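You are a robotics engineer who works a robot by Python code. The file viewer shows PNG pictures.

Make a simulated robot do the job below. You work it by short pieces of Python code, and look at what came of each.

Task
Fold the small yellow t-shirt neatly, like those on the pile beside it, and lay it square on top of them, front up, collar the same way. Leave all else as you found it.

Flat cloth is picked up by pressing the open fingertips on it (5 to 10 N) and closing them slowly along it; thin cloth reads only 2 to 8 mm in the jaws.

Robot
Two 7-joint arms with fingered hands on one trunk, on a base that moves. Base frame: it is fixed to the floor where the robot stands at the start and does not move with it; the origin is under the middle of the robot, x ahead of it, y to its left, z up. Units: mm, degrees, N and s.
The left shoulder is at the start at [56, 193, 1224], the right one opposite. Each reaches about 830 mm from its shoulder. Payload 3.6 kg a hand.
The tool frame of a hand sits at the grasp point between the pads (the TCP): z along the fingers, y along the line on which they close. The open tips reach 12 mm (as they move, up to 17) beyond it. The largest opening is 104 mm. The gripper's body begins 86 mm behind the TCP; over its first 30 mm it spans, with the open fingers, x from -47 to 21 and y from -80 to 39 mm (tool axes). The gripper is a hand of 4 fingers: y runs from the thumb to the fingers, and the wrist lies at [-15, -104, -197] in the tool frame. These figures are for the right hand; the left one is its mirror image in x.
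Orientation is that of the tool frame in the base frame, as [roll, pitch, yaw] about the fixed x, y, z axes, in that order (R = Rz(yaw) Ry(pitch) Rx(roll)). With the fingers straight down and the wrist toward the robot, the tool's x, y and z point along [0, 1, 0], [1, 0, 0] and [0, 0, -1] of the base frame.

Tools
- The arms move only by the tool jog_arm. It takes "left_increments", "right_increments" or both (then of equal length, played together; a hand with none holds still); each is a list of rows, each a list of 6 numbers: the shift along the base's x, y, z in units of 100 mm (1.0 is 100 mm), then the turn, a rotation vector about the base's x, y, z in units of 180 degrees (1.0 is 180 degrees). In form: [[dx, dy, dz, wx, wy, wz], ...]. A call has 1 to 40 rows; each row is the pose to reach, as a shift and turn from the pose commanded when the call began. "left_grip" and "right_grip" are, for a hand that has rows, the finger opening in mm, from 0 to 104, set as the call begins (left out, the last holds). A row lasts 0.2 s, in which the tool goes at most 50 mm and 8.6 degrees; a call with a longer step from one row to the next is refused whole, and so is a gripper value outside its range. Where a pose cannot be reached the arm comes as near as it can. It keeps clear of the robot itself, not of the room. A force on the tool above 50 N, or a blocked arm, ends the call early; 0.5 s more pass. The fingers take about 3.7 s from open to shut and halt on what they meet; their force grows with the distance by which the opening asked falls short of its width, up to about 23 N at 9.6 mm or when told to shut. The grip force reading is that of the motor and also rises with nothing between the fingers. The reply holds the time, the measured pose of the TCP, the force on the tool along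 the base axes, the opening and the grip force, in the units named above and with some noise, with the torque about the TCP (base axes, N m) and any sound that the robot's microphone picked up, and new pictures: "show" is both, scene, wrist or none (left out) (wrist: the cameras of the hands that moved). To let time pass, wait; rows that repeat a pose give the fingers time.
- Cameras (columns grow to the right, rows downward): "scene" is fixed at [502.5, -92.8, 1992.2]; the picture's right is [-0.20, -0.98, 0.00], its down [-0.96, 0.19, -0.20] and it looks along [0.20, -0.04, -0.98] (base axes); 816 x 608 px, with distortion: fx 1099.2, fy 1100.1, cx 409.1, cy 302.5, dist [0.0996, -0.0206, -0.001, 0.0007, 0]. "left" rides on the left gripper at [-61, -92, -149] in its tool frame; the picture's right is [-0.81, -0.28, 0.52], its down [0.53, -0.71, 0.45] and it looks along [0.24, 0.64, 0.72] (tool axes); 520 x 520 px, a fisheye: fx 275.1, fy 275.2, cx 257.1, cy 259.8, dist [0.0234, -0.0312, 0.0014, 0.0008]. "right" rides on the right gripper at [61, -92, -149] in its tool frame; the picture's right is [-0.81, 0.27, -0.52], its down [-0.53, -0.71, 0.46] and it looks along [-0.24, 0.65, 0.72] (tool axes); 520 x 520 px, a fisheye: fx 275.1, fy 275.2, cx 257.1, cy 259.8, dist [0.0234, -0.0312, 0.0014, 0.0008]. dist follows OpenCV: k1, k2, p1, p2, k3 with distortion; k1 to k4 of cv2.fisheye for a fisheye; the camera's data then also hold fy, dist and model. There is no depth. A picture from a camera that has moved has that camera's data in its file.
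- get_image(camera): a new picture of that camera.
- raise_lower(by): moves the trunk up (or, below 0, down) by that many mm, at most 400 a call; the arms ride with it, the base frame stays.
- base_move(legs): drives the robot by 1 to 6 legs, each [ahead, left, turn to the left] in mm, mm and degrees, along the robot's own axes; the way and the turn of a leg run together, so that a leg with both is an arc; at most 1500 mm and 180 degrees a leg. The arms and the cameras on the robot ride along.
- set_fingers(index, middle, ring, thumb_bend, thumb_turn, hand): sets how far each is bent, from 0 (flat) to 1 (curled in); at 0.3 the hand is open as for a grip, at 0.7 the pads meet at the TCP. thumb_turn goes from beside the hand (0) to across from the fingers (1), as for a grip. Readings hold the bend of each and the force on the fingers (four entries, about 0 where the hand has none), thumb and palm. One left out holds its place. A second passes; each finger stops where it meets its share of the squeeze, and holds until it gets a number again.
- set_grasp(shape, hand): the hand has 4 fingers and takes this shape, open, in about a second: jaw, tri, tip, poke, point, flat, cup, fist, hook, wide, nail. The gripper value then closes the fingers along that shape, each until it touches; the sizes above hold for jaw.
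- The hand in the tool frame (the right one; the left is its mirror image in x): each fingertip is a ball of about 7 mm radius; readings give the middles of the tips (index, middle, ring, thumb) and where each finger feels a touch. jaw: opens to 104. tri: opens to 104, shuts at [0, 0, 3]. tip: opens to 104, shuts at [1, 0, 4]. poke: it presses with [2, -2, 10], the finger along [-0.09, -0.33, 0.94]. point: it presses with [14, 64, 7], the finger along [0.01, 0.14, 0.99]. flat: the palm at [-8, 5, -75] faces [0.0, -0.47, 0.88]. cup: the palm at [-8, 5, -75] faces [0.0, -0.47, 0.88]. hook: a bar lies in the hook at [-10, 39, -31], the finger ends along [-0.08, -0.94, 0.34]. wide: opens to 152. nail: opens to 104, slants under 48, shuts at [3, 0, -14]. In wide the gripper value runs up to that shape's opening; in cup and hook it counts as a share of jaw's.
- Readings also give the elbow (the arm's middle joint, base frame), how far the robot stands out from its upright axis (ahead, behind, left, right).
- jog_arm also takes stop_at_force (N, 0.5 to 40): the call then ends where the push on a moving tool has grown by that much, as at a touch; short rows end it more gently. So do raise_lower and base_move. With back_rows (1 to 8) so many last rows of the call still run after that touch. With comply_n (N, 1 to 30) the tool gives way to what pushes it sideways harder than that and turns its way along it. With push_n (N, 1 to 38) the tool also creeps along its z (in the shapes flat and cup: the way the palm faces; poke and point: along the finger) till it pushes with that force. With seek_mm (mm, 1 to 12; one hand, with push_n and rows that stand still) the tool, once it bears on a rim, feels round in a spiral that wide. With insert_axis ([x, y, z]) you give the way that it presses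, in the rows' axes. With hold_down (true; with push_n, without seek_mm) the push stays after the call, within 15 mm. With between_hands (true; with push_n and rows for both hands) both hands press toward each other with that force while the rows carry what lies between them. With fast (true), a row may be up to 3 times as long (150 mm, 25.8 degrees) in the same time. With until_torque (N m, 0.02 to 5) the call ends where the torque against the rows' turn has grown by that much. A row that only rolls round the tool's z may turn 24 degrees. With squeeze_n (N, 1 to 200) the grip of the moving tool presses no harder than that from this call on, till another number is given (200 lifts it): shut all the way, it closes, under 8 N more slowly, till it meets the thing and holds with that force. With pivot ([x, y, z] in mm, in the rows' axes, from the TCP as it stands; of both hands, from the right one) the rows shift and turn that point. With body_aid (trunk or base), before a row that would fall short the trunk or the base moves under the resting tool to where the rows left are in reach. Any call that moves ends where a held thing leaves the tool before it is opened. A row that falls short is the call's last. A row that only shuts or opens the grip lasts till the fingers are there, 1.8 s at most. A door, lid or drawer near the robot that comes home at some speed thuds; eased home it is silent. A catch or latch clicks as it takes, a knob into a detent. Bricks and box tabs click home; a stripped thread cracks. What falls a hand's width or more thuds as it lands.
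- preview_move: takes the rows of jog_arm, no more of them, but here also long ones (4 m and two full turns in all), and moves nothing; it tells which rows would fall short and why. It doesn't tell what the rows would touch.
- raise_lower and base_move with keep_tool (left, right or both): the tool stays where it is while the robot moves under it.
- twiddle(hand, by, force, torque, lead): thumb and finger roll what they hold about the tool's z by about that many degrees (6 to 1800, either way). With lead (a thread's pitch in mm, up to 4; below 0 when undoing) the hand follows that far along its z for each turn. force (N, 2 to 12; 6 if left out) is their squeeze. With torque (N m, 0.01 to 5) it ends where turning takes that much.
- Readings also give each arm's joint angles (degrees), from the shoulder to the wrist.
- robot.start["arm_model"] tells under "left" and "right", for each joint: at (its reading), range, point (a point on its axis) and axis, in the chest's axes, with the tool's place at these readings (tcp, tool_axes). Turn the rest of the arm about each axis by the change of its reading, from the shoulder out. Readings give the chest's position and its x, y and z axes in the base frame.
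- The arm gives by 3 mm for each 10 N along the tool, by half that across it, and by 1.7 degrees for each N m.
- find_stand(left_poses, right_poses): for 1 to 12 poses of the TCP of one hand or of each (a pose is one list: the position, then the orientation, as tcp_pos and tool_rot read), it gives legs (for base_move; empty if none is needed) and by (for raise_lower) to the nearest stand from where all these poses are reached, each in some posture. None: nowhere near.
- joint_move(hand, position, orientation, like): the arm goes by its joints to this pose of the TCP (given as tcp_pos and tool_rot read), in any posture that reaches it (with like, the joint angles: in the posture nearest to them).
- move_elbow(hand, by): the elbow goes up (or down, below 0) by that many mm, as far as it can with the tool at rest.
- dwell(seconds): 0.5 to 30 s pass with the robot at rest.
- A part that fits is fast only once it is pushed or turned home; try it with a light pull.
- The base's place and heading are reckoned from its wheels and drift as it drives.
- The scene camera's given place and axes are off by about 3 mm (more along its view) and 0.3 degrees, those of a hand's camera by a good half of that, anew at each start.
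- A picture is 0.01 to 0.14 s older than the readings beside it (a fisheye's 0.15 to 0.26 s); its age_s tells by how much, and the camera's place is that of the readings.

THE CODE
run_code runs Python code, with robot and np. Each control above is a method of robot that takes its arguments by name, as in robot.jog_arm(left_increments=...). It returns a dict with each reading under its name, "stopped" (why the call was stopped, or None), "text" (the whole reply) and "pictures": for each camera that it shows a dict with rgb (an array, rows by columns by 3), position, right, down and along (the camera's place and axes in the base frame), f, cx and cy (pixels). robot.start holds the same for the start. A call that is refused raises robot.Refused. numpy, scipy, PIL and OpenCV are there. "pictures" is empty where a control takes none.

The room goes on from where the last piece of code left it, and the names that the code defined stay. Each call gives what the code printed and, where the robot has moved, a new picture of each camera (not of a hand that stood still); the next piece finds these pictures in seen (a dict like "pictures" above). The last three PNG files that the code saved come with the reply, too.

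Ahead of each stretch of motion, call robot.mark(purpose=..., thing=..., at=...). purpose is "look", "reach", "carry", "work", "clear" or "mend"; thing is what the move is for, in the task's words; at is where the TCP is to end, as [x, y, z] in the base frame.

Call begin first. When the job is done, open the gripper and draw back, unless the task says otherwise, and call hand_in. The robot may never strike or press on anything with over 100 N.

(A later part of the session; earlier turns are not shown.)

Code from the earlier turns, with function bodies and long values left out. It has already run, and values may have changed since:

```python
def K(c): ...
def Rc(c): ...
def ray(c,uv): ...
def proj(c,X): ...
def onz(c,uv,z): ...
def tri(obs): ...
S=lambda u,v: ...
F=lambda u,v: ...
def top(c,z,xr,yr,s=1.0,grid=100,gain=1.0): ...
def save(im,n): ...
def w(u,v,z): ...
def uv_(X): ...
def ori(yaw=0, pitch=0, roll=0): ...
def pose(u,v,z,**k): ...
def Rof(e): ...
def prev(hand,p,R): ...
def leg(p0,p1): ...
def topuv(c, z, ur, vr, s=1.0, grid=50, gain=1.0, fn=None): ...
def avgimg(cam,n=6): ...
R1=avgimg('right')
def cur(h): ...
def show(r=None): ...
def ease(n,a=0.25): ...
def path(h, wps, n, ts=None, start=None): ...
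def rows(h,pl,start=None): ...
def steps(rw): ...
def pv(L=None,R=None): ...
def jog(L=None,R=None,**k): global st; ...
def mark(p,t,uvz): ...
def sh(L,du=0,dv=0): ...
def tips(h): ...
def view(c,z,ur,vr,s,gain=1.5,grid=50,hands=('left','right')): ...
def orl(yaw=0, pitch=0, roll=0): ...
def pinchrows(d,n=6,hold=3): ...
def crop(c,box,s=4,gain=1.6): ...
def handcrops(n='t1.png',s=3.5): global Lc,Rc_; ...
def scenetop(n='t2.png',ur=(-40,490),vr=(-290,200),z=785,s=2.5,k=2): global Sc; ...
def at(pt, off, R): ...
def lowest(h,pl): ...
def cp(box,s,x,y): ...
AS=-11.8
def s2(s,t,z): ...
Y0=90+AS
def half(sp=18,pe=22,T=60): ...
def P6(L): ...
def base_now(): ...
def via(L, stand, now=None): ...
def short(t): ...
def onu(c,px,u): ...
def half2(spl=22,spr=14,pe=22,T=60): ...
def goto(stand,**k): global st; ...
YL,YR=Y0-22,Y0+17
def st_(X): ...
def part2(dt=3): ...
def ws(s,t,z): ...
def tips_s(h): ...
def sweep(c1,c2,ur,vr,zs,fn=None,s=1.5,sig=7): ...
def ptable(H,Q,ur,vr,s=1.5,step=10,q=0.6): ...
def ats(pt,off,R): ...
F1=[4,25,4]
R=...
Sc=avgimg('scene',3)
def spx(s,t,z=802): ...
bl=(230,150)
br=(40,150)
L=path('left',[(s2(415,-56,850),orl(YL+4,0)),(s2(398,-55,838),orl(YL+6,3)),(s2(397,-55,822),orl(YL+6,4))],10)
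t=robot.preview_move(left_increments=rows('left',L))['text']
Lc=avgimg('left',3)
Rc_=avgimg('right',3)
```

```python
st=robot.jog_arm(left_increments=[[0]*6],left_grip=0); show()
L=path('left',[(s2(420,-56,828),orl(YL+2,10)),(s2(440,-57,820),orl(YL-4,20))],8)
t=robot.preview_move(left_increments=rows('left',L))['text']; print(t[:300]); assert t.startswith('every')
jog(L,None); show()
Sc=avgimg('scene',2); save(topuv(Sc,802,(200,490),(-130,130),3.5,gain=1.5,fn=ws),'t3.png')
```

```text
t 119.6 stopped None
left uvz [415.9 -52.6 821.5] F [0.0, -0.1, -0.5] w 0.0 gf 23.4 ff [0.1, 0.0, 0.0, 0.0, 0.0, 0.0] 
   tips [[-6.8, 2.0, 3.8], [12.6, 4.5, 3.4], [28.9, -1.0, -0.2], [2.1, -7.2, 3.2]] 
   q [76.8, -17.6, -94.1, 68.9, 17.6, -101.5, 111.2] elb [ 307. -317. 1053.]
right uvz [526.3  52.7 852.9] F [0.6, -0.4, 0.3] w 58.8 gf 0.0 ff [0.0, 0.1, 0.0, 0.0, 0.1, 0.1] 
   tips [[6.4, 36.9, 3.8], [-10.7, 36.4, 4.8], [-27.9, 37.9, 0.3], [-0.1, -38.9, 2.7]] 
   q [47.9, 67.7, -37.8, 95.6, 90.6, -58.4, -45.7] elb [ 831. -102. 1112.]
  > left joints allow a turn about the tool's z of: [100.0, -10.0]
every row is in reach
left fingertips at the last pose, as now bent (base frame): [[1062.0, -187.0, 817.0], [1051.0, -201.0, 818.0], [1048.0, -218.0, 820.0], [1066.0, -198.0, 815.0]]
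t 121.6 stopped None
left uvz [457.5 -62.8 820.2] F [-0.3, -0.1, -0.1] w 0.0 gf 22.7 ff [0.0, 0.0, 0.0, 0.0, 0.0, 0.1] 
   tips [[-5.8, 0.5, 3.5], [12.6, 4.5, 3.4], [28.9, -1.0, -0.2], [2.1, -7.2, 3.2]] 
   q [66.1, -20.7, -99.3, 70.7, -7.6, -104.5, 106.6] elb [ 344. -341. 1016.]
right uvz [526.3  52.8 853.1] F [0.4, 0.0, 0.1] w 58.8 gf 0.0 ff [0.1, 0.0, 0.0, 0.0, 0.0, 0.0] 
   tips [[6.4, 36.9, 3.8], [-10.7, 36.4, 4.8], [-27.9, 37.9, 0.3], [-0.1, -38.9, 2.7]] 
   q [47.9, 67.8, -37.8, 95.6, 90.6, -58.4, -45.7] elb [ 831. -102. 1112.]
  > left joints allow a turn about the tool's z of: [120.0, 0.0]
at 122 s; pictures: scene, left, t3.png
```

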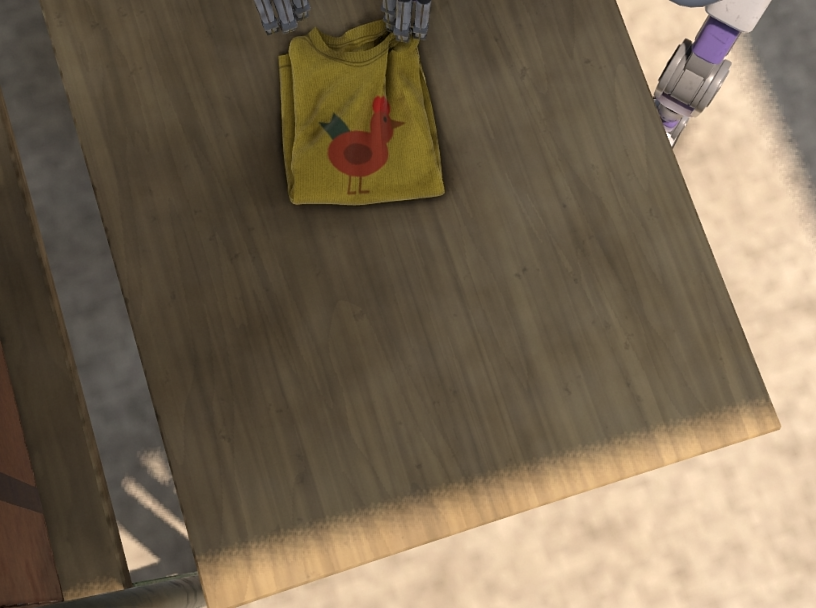

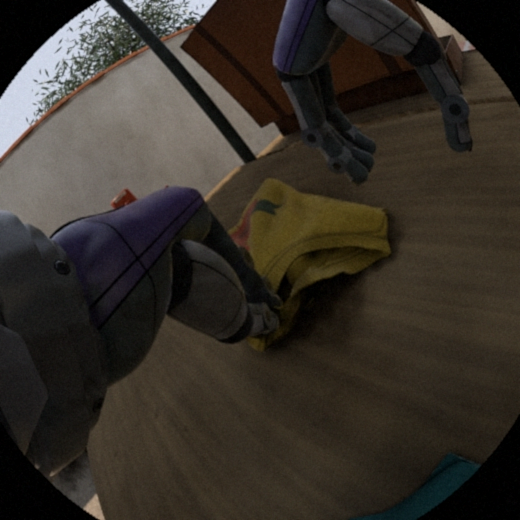

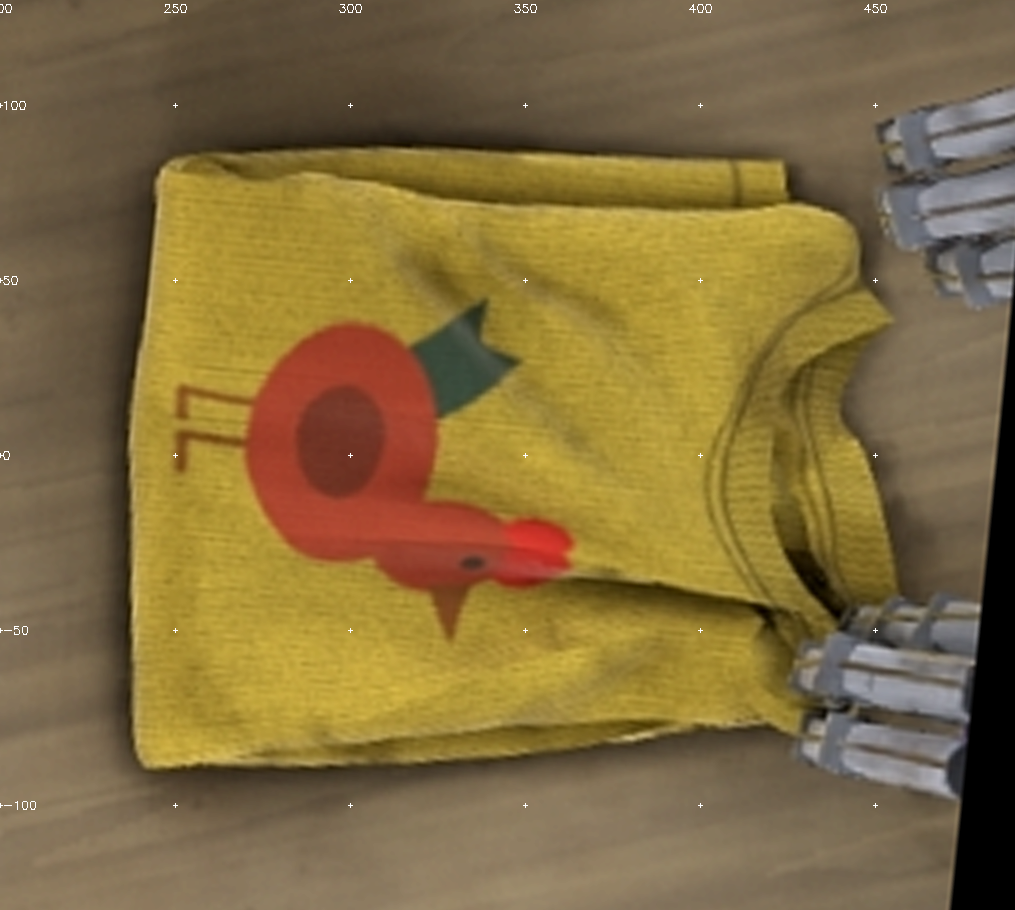

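```python
L=path('left',[(s2(425,-54,830),orl(YL-3,19)),(s2(417,-53,820),orl(YL-2,20))],7)
jog(L,None)
mark('clear','yellow t-shirt, near end of the collar',s2(450,-56,850))
L=path('left',[(s2(422,-53,824),orl(YL-2,14))],5)
jog(L,None,left_grip=36); show()
Sc=avgimg('scene',2); save(topuv(Sc,802,(200,490),(-130,130),3.5,gain=1.5,fn=ws),'t3.png')
Lc=avgimg('left',3); Rc_=avgimg('right',3)
save(np.hstack([crop(Lc,(220,170,420,370),4,2.4),crop(Rc_,(120,110,320,310),4,2.2)]),'t1.png'); print(tips_s('left').round(1))
```

```text
t 124.7 stopped None
left uvz [441.3 -55.5 824.1] F [-0.4, 0.1, -0.5] w 36.8 gf 0.0 ff [0.0, 0.0, 0.0, 0.0, 0.0, 0.0] 
   tips [[-5.8, 25.0, 4.2], [10.8, 24.7, 4.3], [26.5, 24.5, -0.1], [-0.1, -25.6, 3.0]] 
   q [62.6, -18.9, -88.5, 71.5, -11.3, -102.6, 98.9] elb [ 341. -351. 1006.]
right uvz [526.2  52.7 852.7] F [0.7, -0.7, 0.2] w 58.8 gf 0.1 ff [0.0, 0.1, 0.0, 0.0, 0.0, 0.0] 
   tips [[6.4, 36.9, 3.8], [-10.7, 36.4, 4.8], [-27.9, 37.9, 0.3], [-0.1, -38.9, 2.7]] 
   q [47.8, 67.7, -37.8, 95.5, 90.6, -58.3, -45.8] elb [ 830. -102. 1112.]
  > left joints allow a turn about the tool's z of: [170.0, -10.0]
[[401.7 -37.2 826.3]
 [395.3 -52.5 826. ]
 [390.1 -67.3 830.2]
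 [444.5 -62.3 814.8]]
at 125 s; pictures: scene, left, t3.png, t1.png
```

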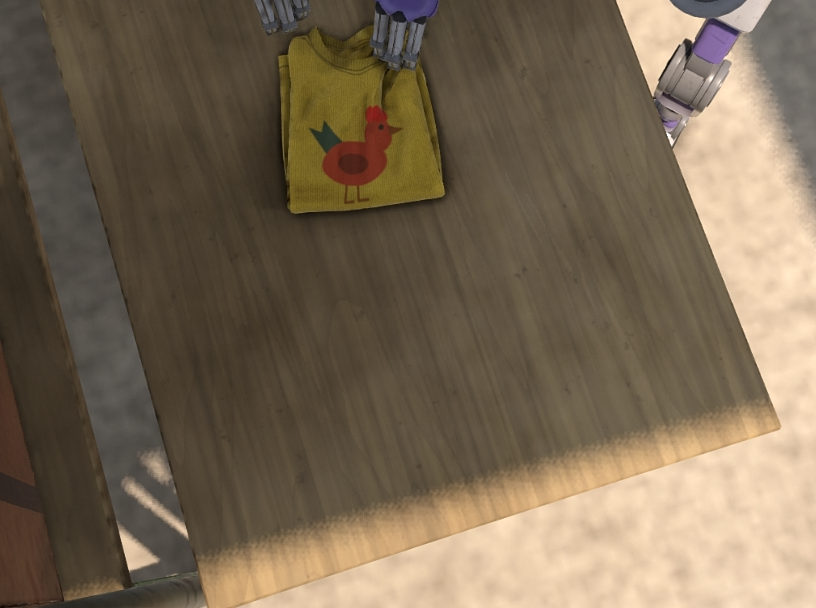

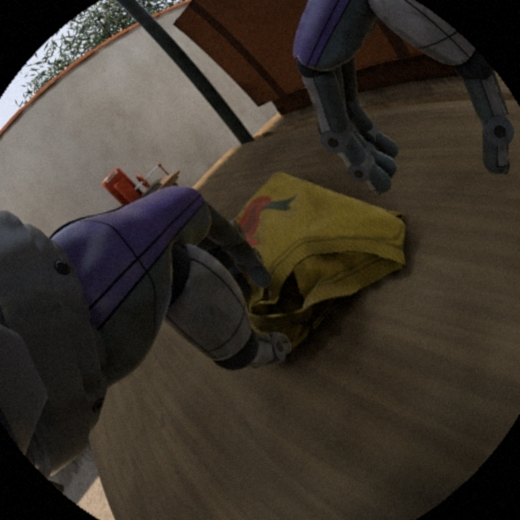

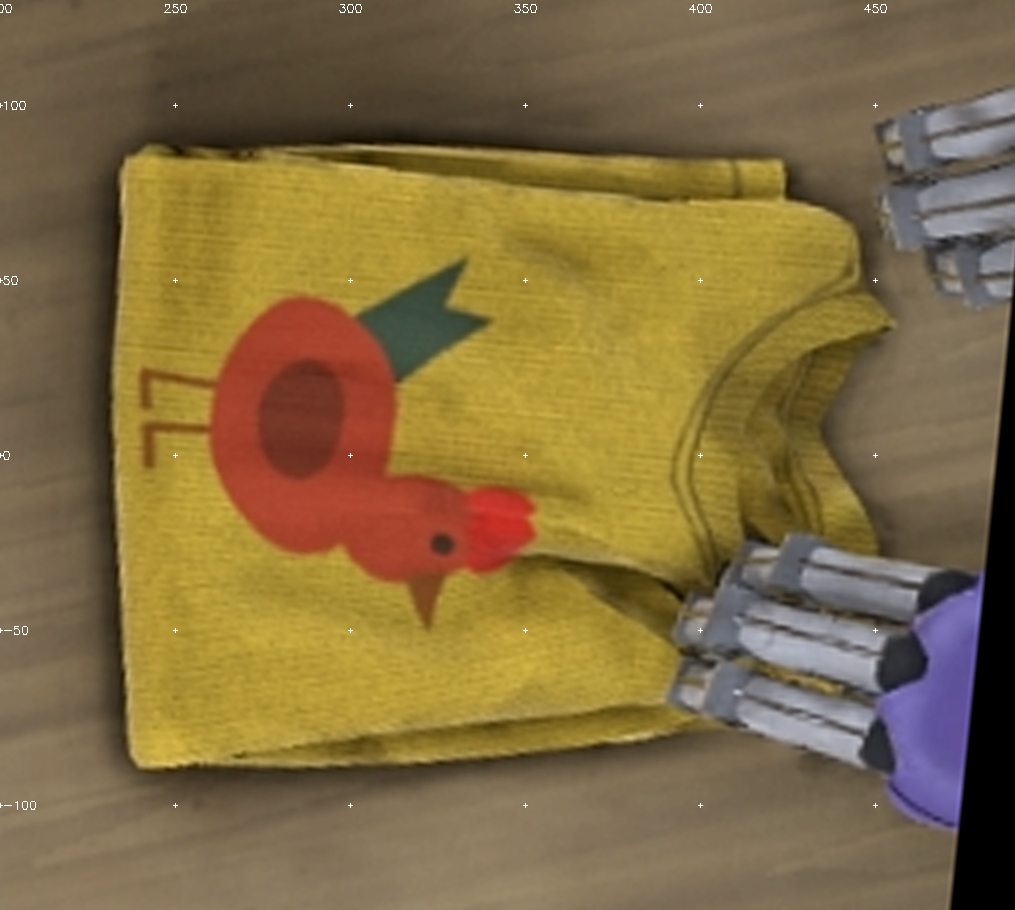

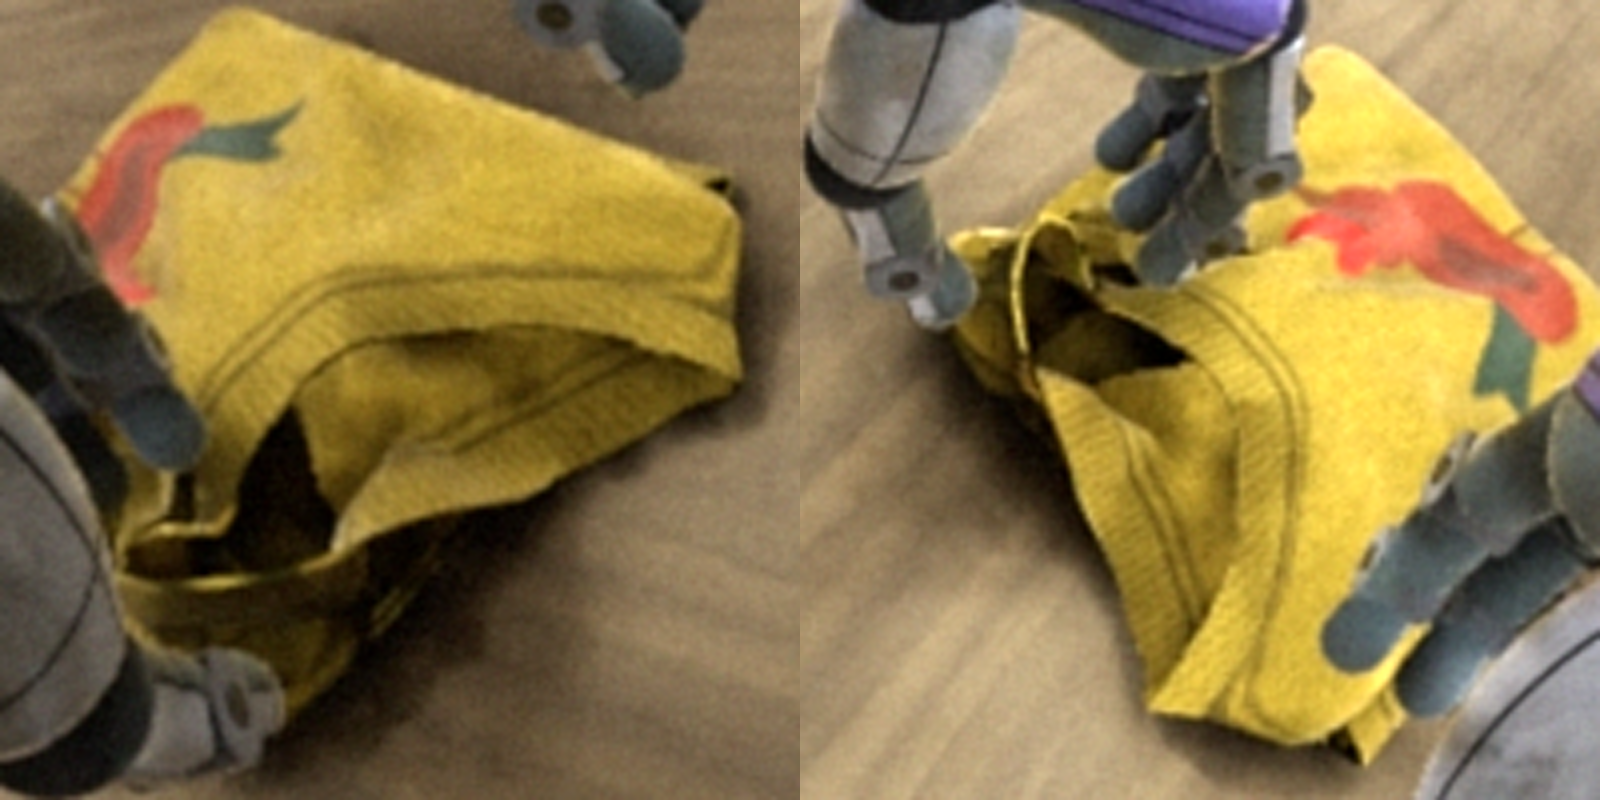

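```python
mark('mend','yellow t-shirt, near end of the collar',s2(480,-66,850))
L=path('left',[ats((396,-52,815),F1,orl(YL-2,-6)),ats((425,-57,811),F1,orl(YL-2,-10)),ats((458,-61,805),F1,orl(YL-3,-10)),ats((466,-62,816),F1,orl(YL-3,-9)),ats((464,-62,845),F1,orl(YL-3,-6))],18,ts=[0,.3,.5,.76,.88,1])
print(steps(rows('left',L)))
t=robot.preview_move(left_increments=rows('left',L))['text']; print(t[:300]); assert t.startswith('every')
jog(L,None); show()
Sc=avgimg('scene',2); save(topuv(Sc,802,(200,490),(-130,130),3.5,gain=1.5,fn=ws),'t3.png')
Lc=avgimg('left',3); Rc_=avgimg('right',3)
save(np.hstack([crop(Lc,(200,130,400,330),4,2.2),crop(Rc_,(120,110,320,310),4,2.2)]),'t1.png')
```

```text
(np.float64(12.0), np.float64(4.6))
every row is in reach
left fingertips at the last pose, as now bent (base frame): [[1090.0, -192.0, 845.0], [1081.0, -207.0, 845.0], [1073.0, -221.0, 849.0], [1131.0, -223.0, 851.0]]
t 129.0 stopped None
left uvz [501.6 -84.8 851.5] F [-0.2, -0.1, -0.5] w 36.5 gf 0.1 ff [0.0, 0.0, 0.0, 0.0, 0.0, 0.0] 
   tips [[-5.8, 25.0, 4.2], [10.8, 24.7, 4.3], [26.5, 24.5, -0.1], [-0.1, -25.6, 3.0]] 
   q [73.9, -20.6, -89.2, 77.8, 21.6, -105.9, 105.5] elb [ 326. -318. 1048.]
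right uvz [526.3  52.6 852.7] F [0.7, -0.4, 0.1] w 58.8 gf 0.1 ff [0.1, 0.0, 0.0, 0.0, 0.0, 0.0] 
   tips [[6.4, 36.9, 3.8], [-10.7, 36.4, 4.8], [-27.9, 37.9, 0.3], [-0.1, -38.9, 2.7]] 
   q [47.9, 67.7, -37.8, 95.6, 90.6, -58.4, -45.7] elb [ 831. -102. 1112.]
  > left joints allow a turn about the tool's z of: [160.0, 0.0]
at 129 s; pictures: scene, left, t3.png, t1.png
```

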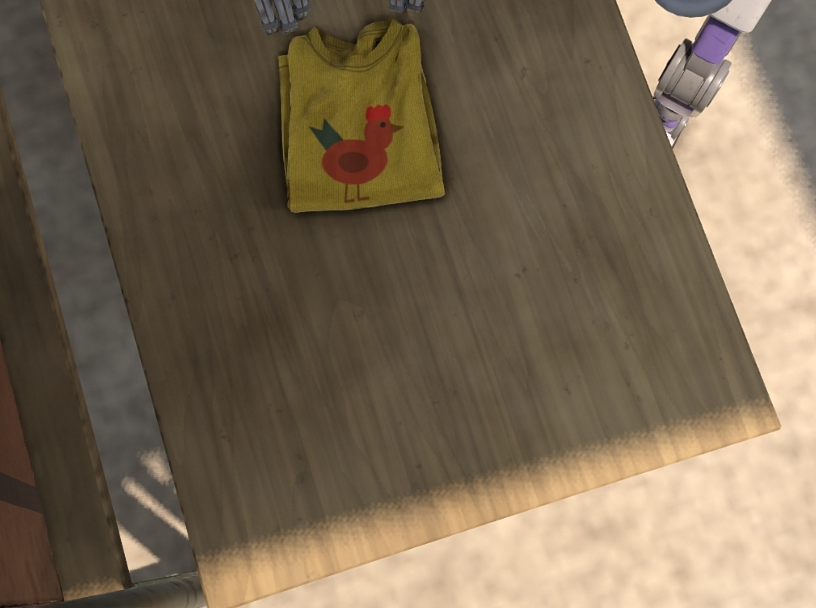

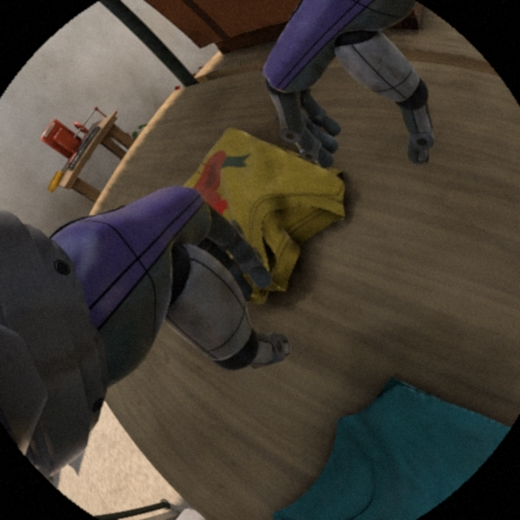

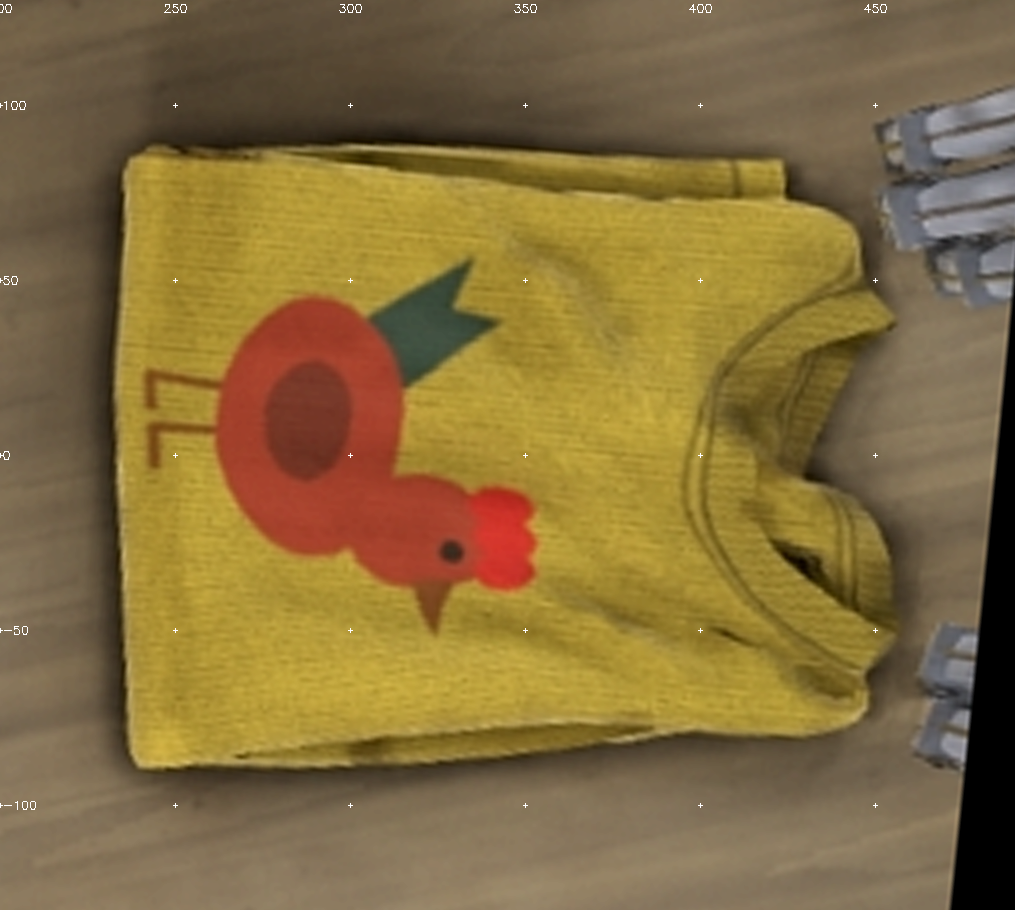

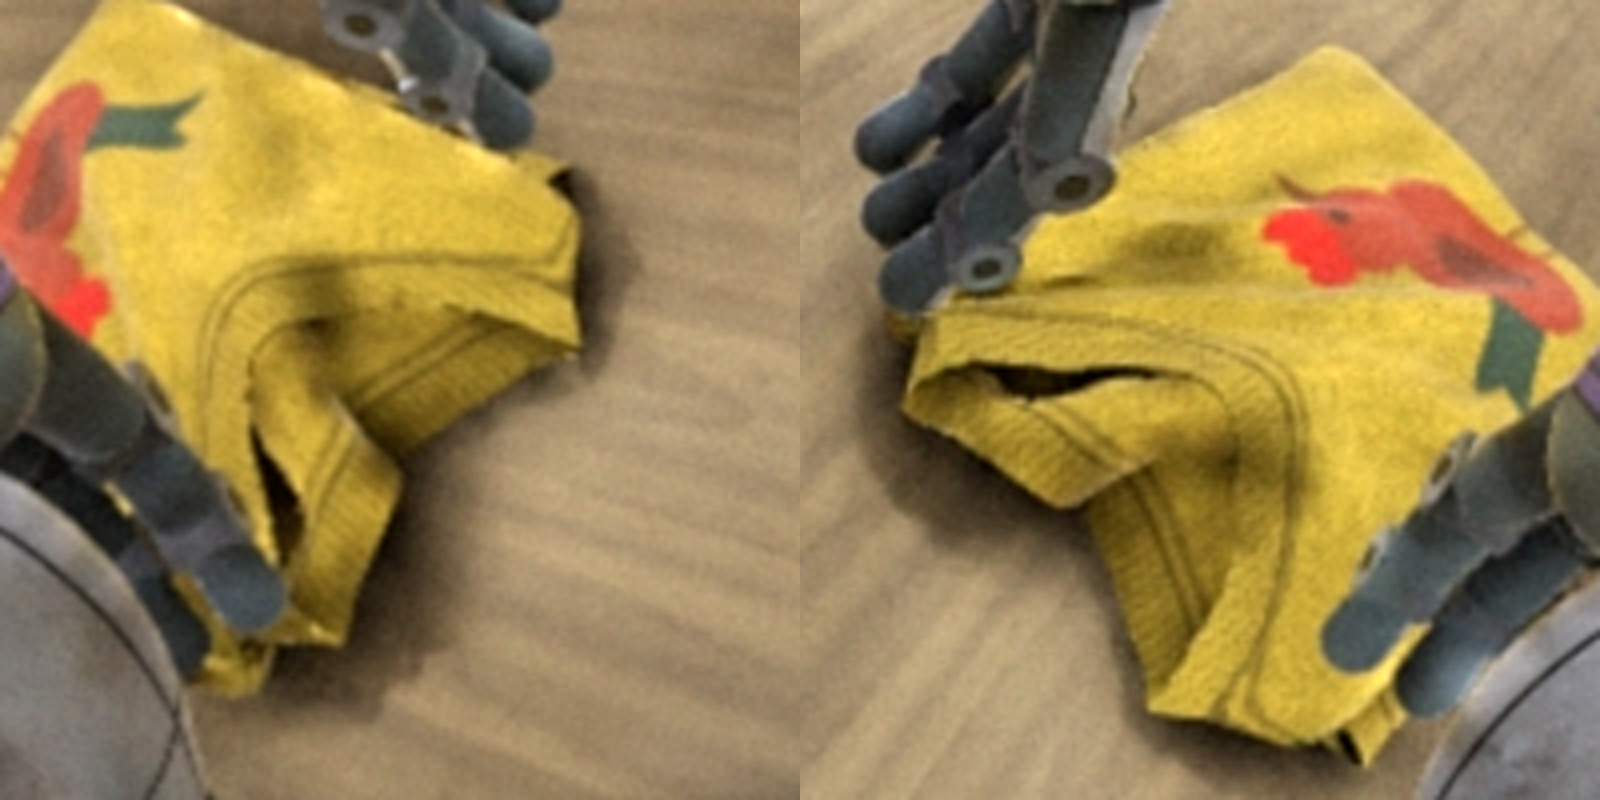

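```python
SPL,SPR=18,15
def pair(cu,cv,z,face,pitch,half=61):
    # both hands round centre (cu,cv), facing 'face' degrees from +u
    a=np.radians(face); l=np.array([-np.sin(a),np.cos(a)])
    return ((cu+half*l[0],cv+half*l[1],z),orl(face-90-SPL,pitch)),((cu-half*l[0],cv-half*l[1],z),orl(face-90+SPR,pitch))
def pairs(K): 
    X=[pair(*k) for k in K]; return [x[0] for x in X],[x[1] for x in X]
F0=180+AS
def sp(s,z,p): q=s2(s,1,z); return (q[0],q[1],z,F0,p)
Kpick=[sp(452,825,38),sp(420,812,38),sp(398,799,38),sp(370,880,32),sp(300,980,20),sp(265,1030,12)]
Klay=[(815,-175,1030,1.5,12),(790,-175,975,1.5,15),(720,-176,940,1.5,25),(655,-177,870,1.5,35),(636,-177,828,1.5,38),(590,-178,840,1.5,38),(560,-178,900,1.5,20)]
def chain(S_a,S_b):
    A,B=pairs(Kpick); C,D=pairs(Klay)
    LA,RA=via(A,S_a),via(B,S_a); LC,RC=via(C,S_b),via(D,S_b)
    # turn between, about the pair's middle
    c0=(np.array(LA[-1][0])+np.array(RA[-1][0]))/2; c1=(np.array(LC[0][0])+np.array(RC[0][0]))/2
    h=base_now()[2]; f0=F0-S_a[2]+h; f1=1.5-S_b[2]+h
    M=[pair(*(c0+(c1-c0)*x),f0+(f1-f0)*x,12) for x in (.25,.5,.75)]
    return LA+[m[0] for m in M]+LC,RA+[m[1] for m in M]+RC
for S_a,S_b in [((720,-480,135),(330,-500,45)),((680,-480,130),(380,-500,50)),((760,-480,135),(380,-520,55)),((720,-490,128),(300,-520,50))]:
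    print(S_a,S_b,short(pv(*chain(S_a,S_b)))[:700]); print()
```

```text
(720, -480, 135) (330, -500, 45) every row is in reach

(680, -480, 130) (380, -500, 50) right hand would fall short: row 16 (row 16: the arm would meet the robot's body; short by 8.0 mm and 2.0 degrees; no clear posture reaches the last pose from here; it does with the base -71.0 mm ahead and 71.0 to the left and the trunk moved by -150.0; it does with the tool turned by [-5.0, 28.0, 10.0] degrees about the base axes)

(760, -480, 135) (380, -520, 55) right hand would fall short: row 16 (row 16: the arm would meet the robot's body; short by 7.0 mm and 2.0 degrees; no clear posture reaches the last pose from here; it does with the base -71.0 mm ahead and 71.0 to the left and the trunk moved by -150.0; it does with the tool turned by [-3.0, 28.0, 10.0] degrees about the base axes)

(720, -490, 128) (300, -520, 50) every row is in reach
at 129 s; pictures: scene
```

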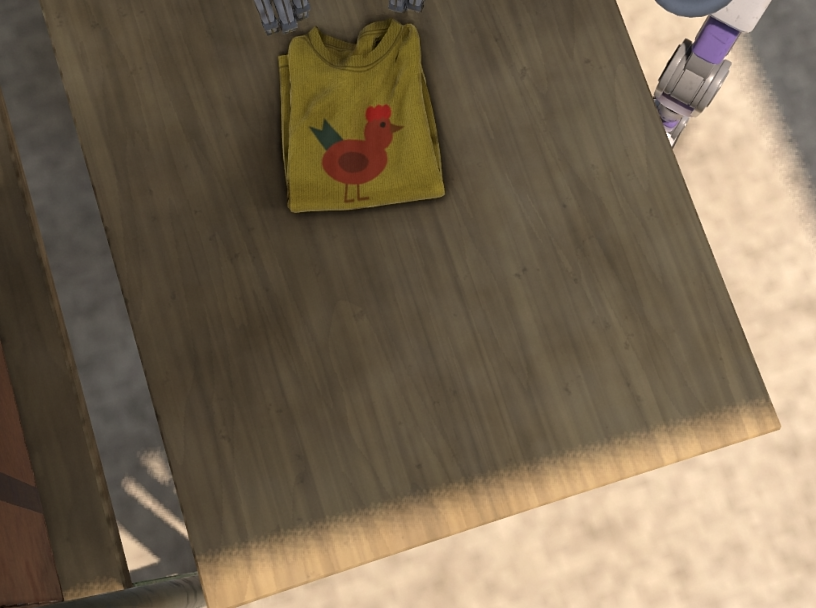

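```python
Lpile=Lc
mark('reach','folded yellow t-shirt, both shoulder corners',s2(398,-60,799))
goto((720,-480,135),keep_tool='both'); show()
print(st_(cur('left')[0]).round(1),st_(cur('right')[0]).round(1))
print(short(pv(*chain(base_now(),(330,-500,45)))))
Lc=avgimg('left',3); Rc_=avgimg('right',3)
save(np.hstack([topuv(c,802,(200,490),(-130,130),2.6,gain=2,fn=ws) for c in (Lc,Rc_)]),'t1.png')
save(np.hstack([topuv(c,807,(540,840),(-310,-50),2.6,gain=2.4) for c in (R1,Lc)]),'t2.png')
```

```text
base [ 693.6 -478.7  133.7] stopped in leg 1: the robot was blocked (the scanner: something stands in the base's way); the commanded pose is now the measured one
t 135.8 stopped stopped in leg 1: the robot was blocked (the scanner: something stands in the base's way); the commanded pose is now the measured one
left uvz [500.  -82.7 851.4] F [-0.2, 0.0, -0.2] w 36.5 gf 0.2 ff [0.0, 0.0, 0.1, 0.0, 0.0, 0.0] 
   tips [[-5.8, 25.0, 4.2], [10.8, 24.7, 4.3], [26.5, 24.5, -0.1], [-0.1, -25.6, 3.0]] 
   q [78.3, -1.9, -86.2, 91.4, 24.7, -99.4, 95.9] elb [ 363. -359. 1050.]
right uvz [525.1  54.1 852.7] F [0.5, -0.4, -0.1] w 58.8 gf 0.0 ff [0.1, 0.1, 0.0, 0.0, 0.1, 0.0] 
   tips [[6.4, 36.9, 3.8], [-10.7, 36.4, 4.8], [-27.9, 37.9, 0.3], [-0.1, -38.9, 2.7]] 
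   q [57.9, 53.2, -42.6, 93.5, 74.0, -62.4, -27.2] elb [ 870.  -44. 1071.]
  > stops so far: 1
  > stopped in leg 1: the robot was blocked (the scanner: something stands in the base's way); the commanded pose is now the measured one
[485.5 -67.3 851.4] [482.1  71.7 852.7]
every row is in reach
at 136 s; pictures: scene, t1.png, t2.png
```

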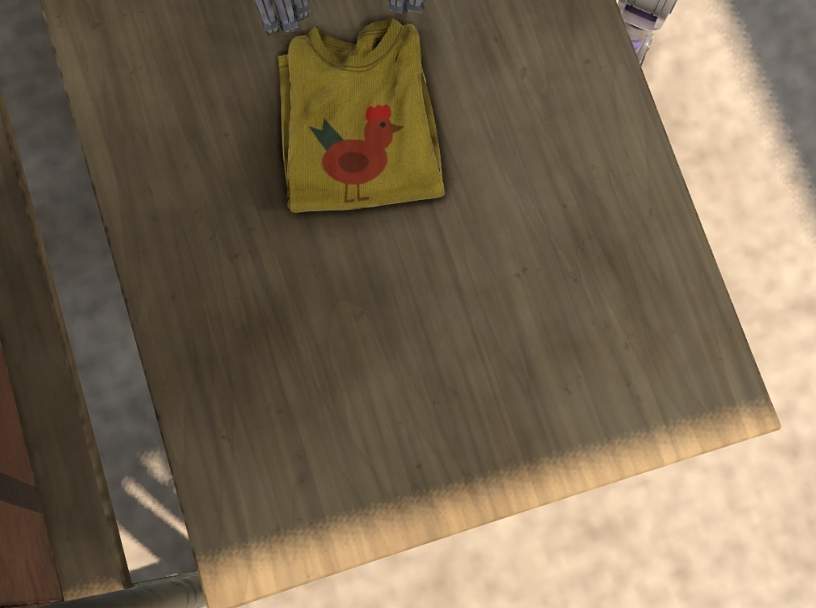

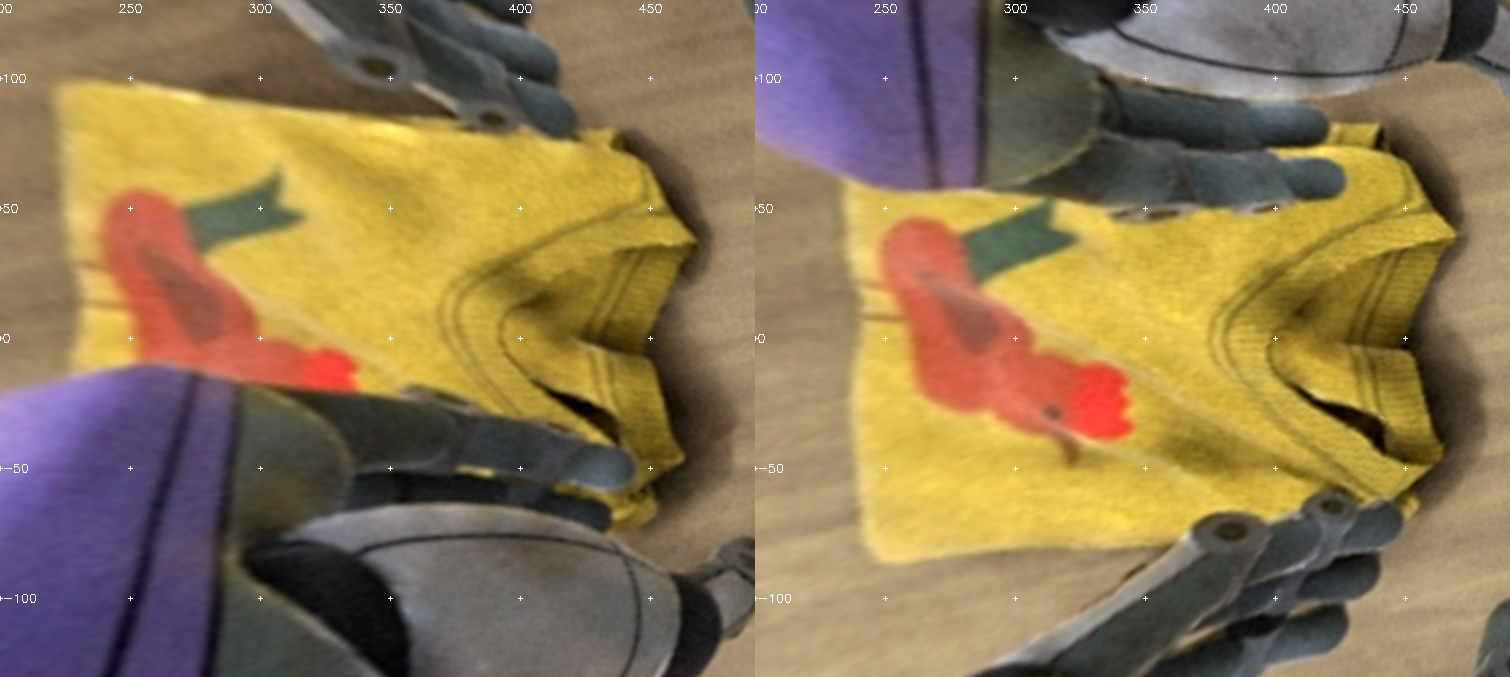

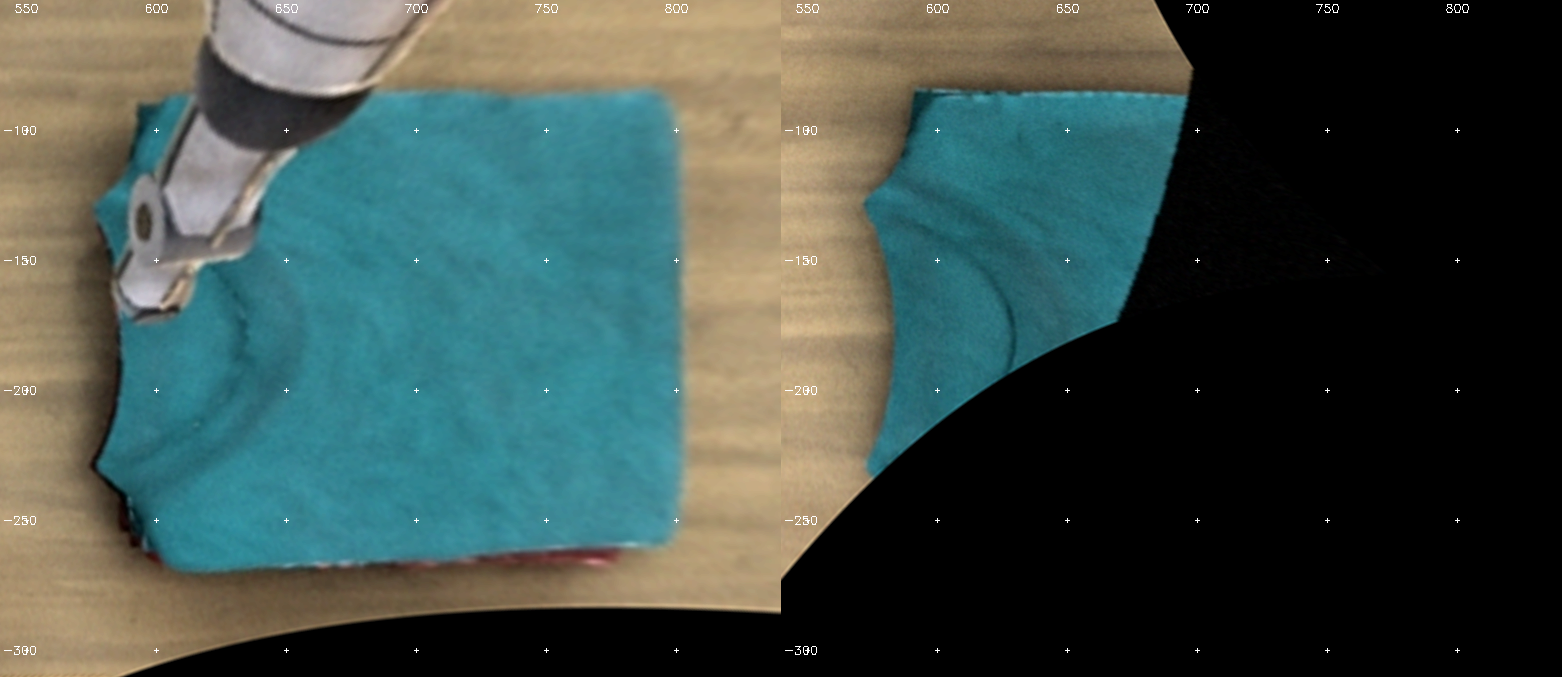

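```python
YL,YR=Y0-SPL,Y0+SPR
T3=[0,-33,3]
L=path('left',[ats((490,-63,822),T3,orl(YL,22)),ats((470,-61,795),T3,orl(YL,38))],11)
R=path('right',[ats((490,66,822),T3,orl(YR,22)),ats((470,63,795),T3,orl(YR,38))],11)
print(steps(rows('left',L)),steps(rows('right',R)))
t=robot.preview_move(left_increments=rows('left',L),right_increments=rows('right',R))['text']; print(t[:300]); assert t.startswith('every')
jog(L,R,left_grip=50,right_grip=50); show(); print(tips_s('left').round(1),tips_s('right').round(1))
Lc=avgimg('left',5); Rc_=avgimg('right',5)
save(np.hstack([crop(Lc,(220,190,440,410),3.6,3.0),crop(Rc_,(80,190,300,410),3.6,3.0)]),'t1.png')
```

```text
(np.float64(7.1), np.float64(5.2)) (np.float64(6.9), np.float64(5.2))
every row is in reach
left fingertips at the last pose, as now bent (base frame): [[1053.0, -176.0, 830.0], [1046.0, -192.0, 830.0], [1042.0, -207.0, 833.0], [1088.0, -198.0, 799.0]]
right fingertips at the last pose, as now bent (base frame): [[1051.0, -92.0, 837.0], [1048.0, -75.0, 837.0], [1047.0
t 138.9 stopped None
left uvz [465.  -61.2 817.8] F [-0.3, 0.2, -0.3] w 49.1 gf 0.1 ff [0.1, 0.0, 0.1, 0.0, 0.0, 0.0] 
   tips [[-6.9, 32.5, 3.6], [10.3, 32.6, 4.2], [27.3, 32.0, -0.4], [-0.2, -33.4, 3.3]] 
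   q [60.4, -10.0, -96.3, 71.6, -32.8, -102.3, 104.6] elb [ 447. -384.  983.]
right uvz [487.7  46.2 817.8] F [0.7, -0.2, -0.4] w 50.0 gf 0.0 ff [0.0, 0.0, 0.0, 0.0, 0.0, 0.0] 
   tips [[5.5, 31.8, 4.2], [-11.0, 32.9, 3.7], [-28.0, 33.3, -0.1], [0.0, -32.2, 3.0]] 
   q [30.8, 38.6, -14.7, 78.2, 119.1, -44.5, -89.5] elb [ 884. -130.  982.]
  > left joints allow a turn about the tool's z of: [140.0, -30.0]
  > right joints allow a turn about the tool's z of: [30.0, -130.0]
  > stops so far: 1
[[422.5 -38.3 835. ]
 [416.8 -54.5 834.5]
 [414.7 -71.7 837.7]
 [470.1 -60.7 794.6]] [[421.9  43.9 834.1]
 [417.1  59.7 835.1]
 [414.7  76.7 838.3]
 [469.9  62.3 795.6]]
at 139 s; pictures: scene, right, left, t1.png
```

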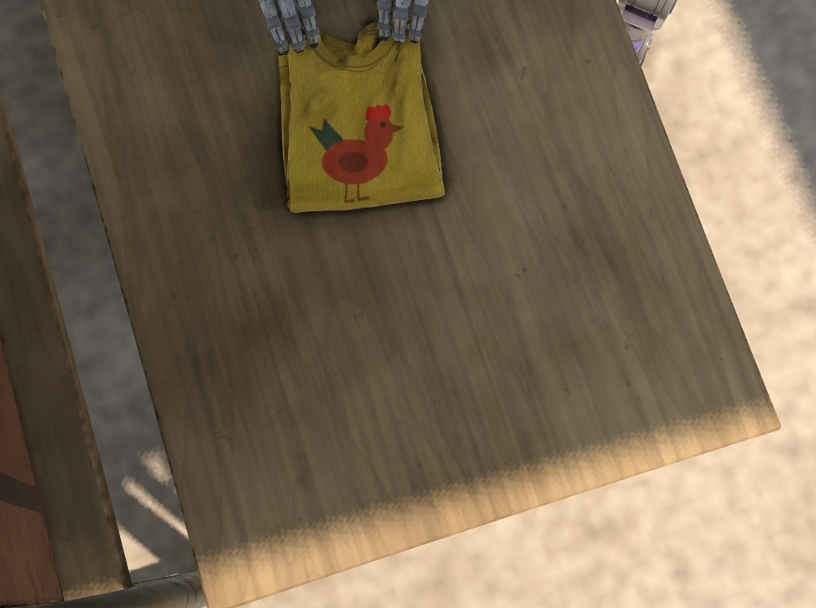

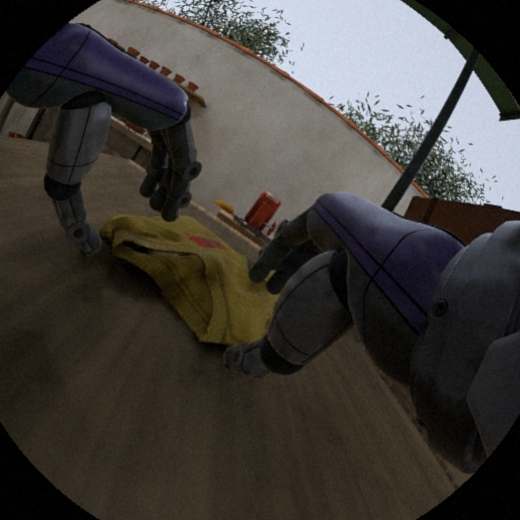

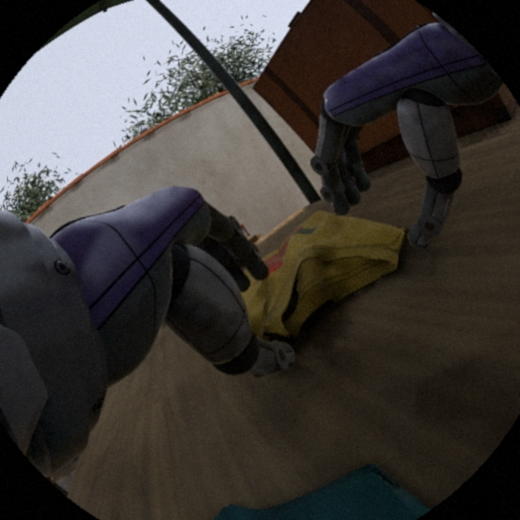

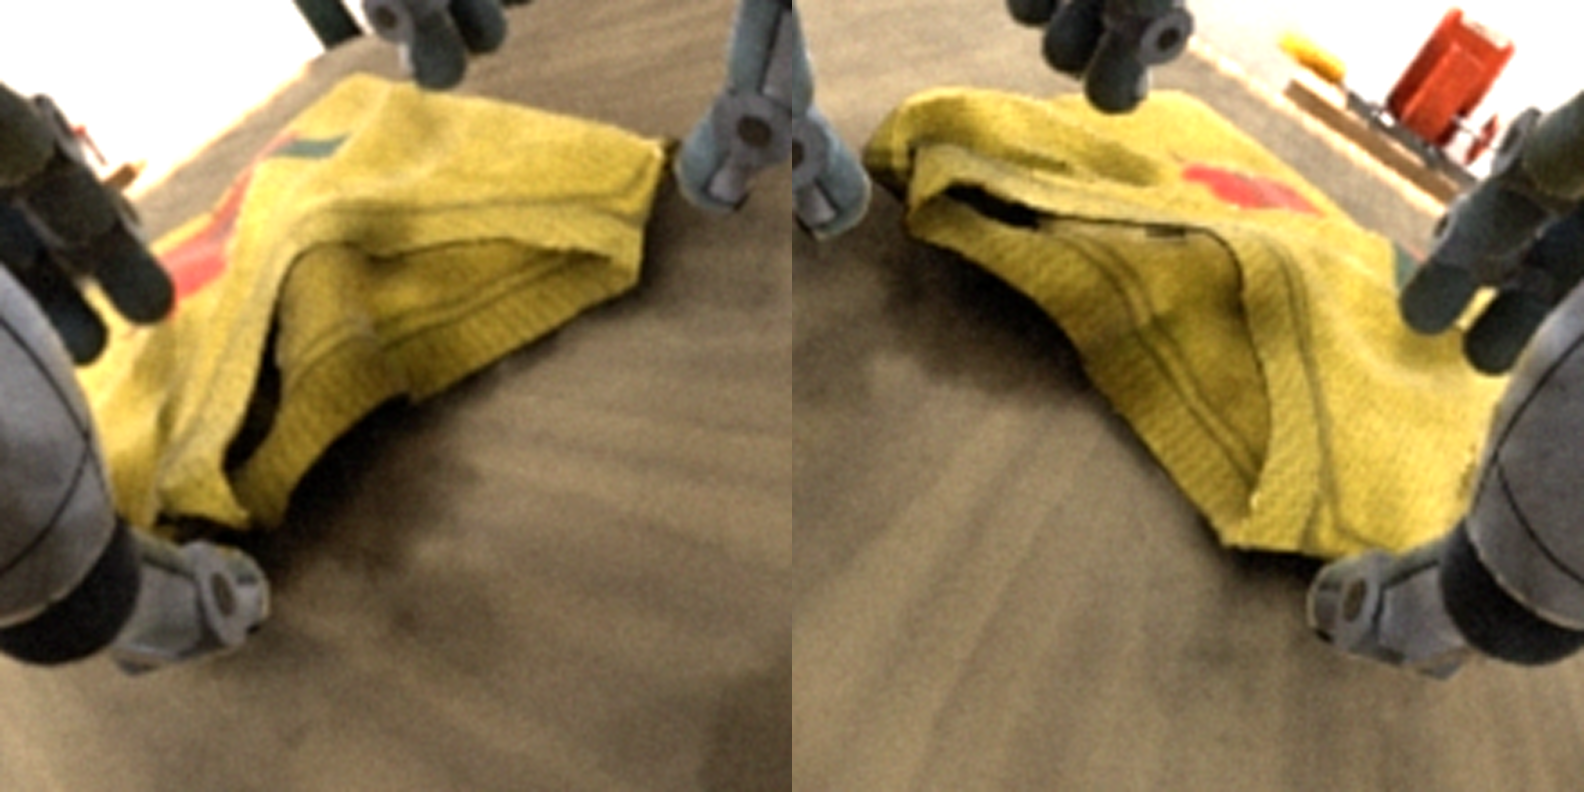

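```python
Sc=avgimg('scene',3)
bl=(220,190); br=(80,190)
for n,obs in [('far collar tip LR',[(Lc,cp(bl,3.6,638,283)),(Rc_,cp(br,3.6,1227-792,544))]),
 ('far collar tip LRS',[(Lc,cp(bl,3.6,638,283)),(Rc_,cp(br,3.6,1227-792,544)),(Sc,spx(456,38))]),
 ('far neck LR',[(Lc,cp(bl,3.6,642,222)),(Rc_,cp(br,3.6,1322-792,552))]),
 ('near collar tip LR',[(Lc,cp(bl,3.6,262,530)),(Rc_,cp(br,3.6,910-792,230))]),
 ('near collar tip RS',[(Sc,spx(456,-51)),(Rc_,cp(br,3.6,910-792,230))]),
 ('near shoulder RS',[(Sc,spx(448,-72)),(Rc_,cp(br,3.6,868-792,160))]),
 ('far shoulder LS',[(Sc,spx(443,66)),(Lc,cp(bl,3.6,660,160))]),
 ('far hem LS',[(Sc,spx(423,84)),(Lc,cp(bl,3.6,678,140))]),
 ('neck mid LR',[(Lc,cp(bl,3.6,312,243)),(Rc_,cp(br,3.6,1225-792,237))])]:
    X,e=tri(obs); print(n,st_(X).round(1),e)
save(np.hstack([crop(Lc,(370,195,450,285),8,4.0),crop(Rc_,(60,190,140,280),8,4.0)]),'t1.png')
```

```text
far collar tip LR [466.9  38.7 788. ] [array([1. , 0.9]), array([ 0.6, -1.2])]
far collar tip LRS [464.2  39.1 786.4] [array([-0. ,  1.8]), array([ 1.2, -0.8]), array([-0.4, -0.4])]
far neck LR [452.6  54.1 790.2] [array([0.7, 0.6]), array([ 0.4, -0.9])]
near collar tip LR [461.  -46.2 794.9] [array([1.1, 1.3]), array([ 0.8, -1.3])]
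near collar tip RS [459.6 -49.4 792.9] [array([-1.5,  0.9]), array([-2.2, -1.8])]
near shoulder RS [450.9 -70.8 794.2] [array([-1.2,  0.8]), array([-1.7, -1.4])]
far shoulder LS [446.7  67.5 795.9] [array([-1. , -0.6]), array([-1. ,  1.2])]
far hem LS [429.9  86.1 788.7] [array([-0.9, -0.6]), array([-0.8,  1. ])]
neck mid LR [ 4.194e+02 -6.000e-01  8.205e+02] [array([1.1, 1.2]), array([ 0.8, -1.4])]
at 139 s; pictures: t1.png
```

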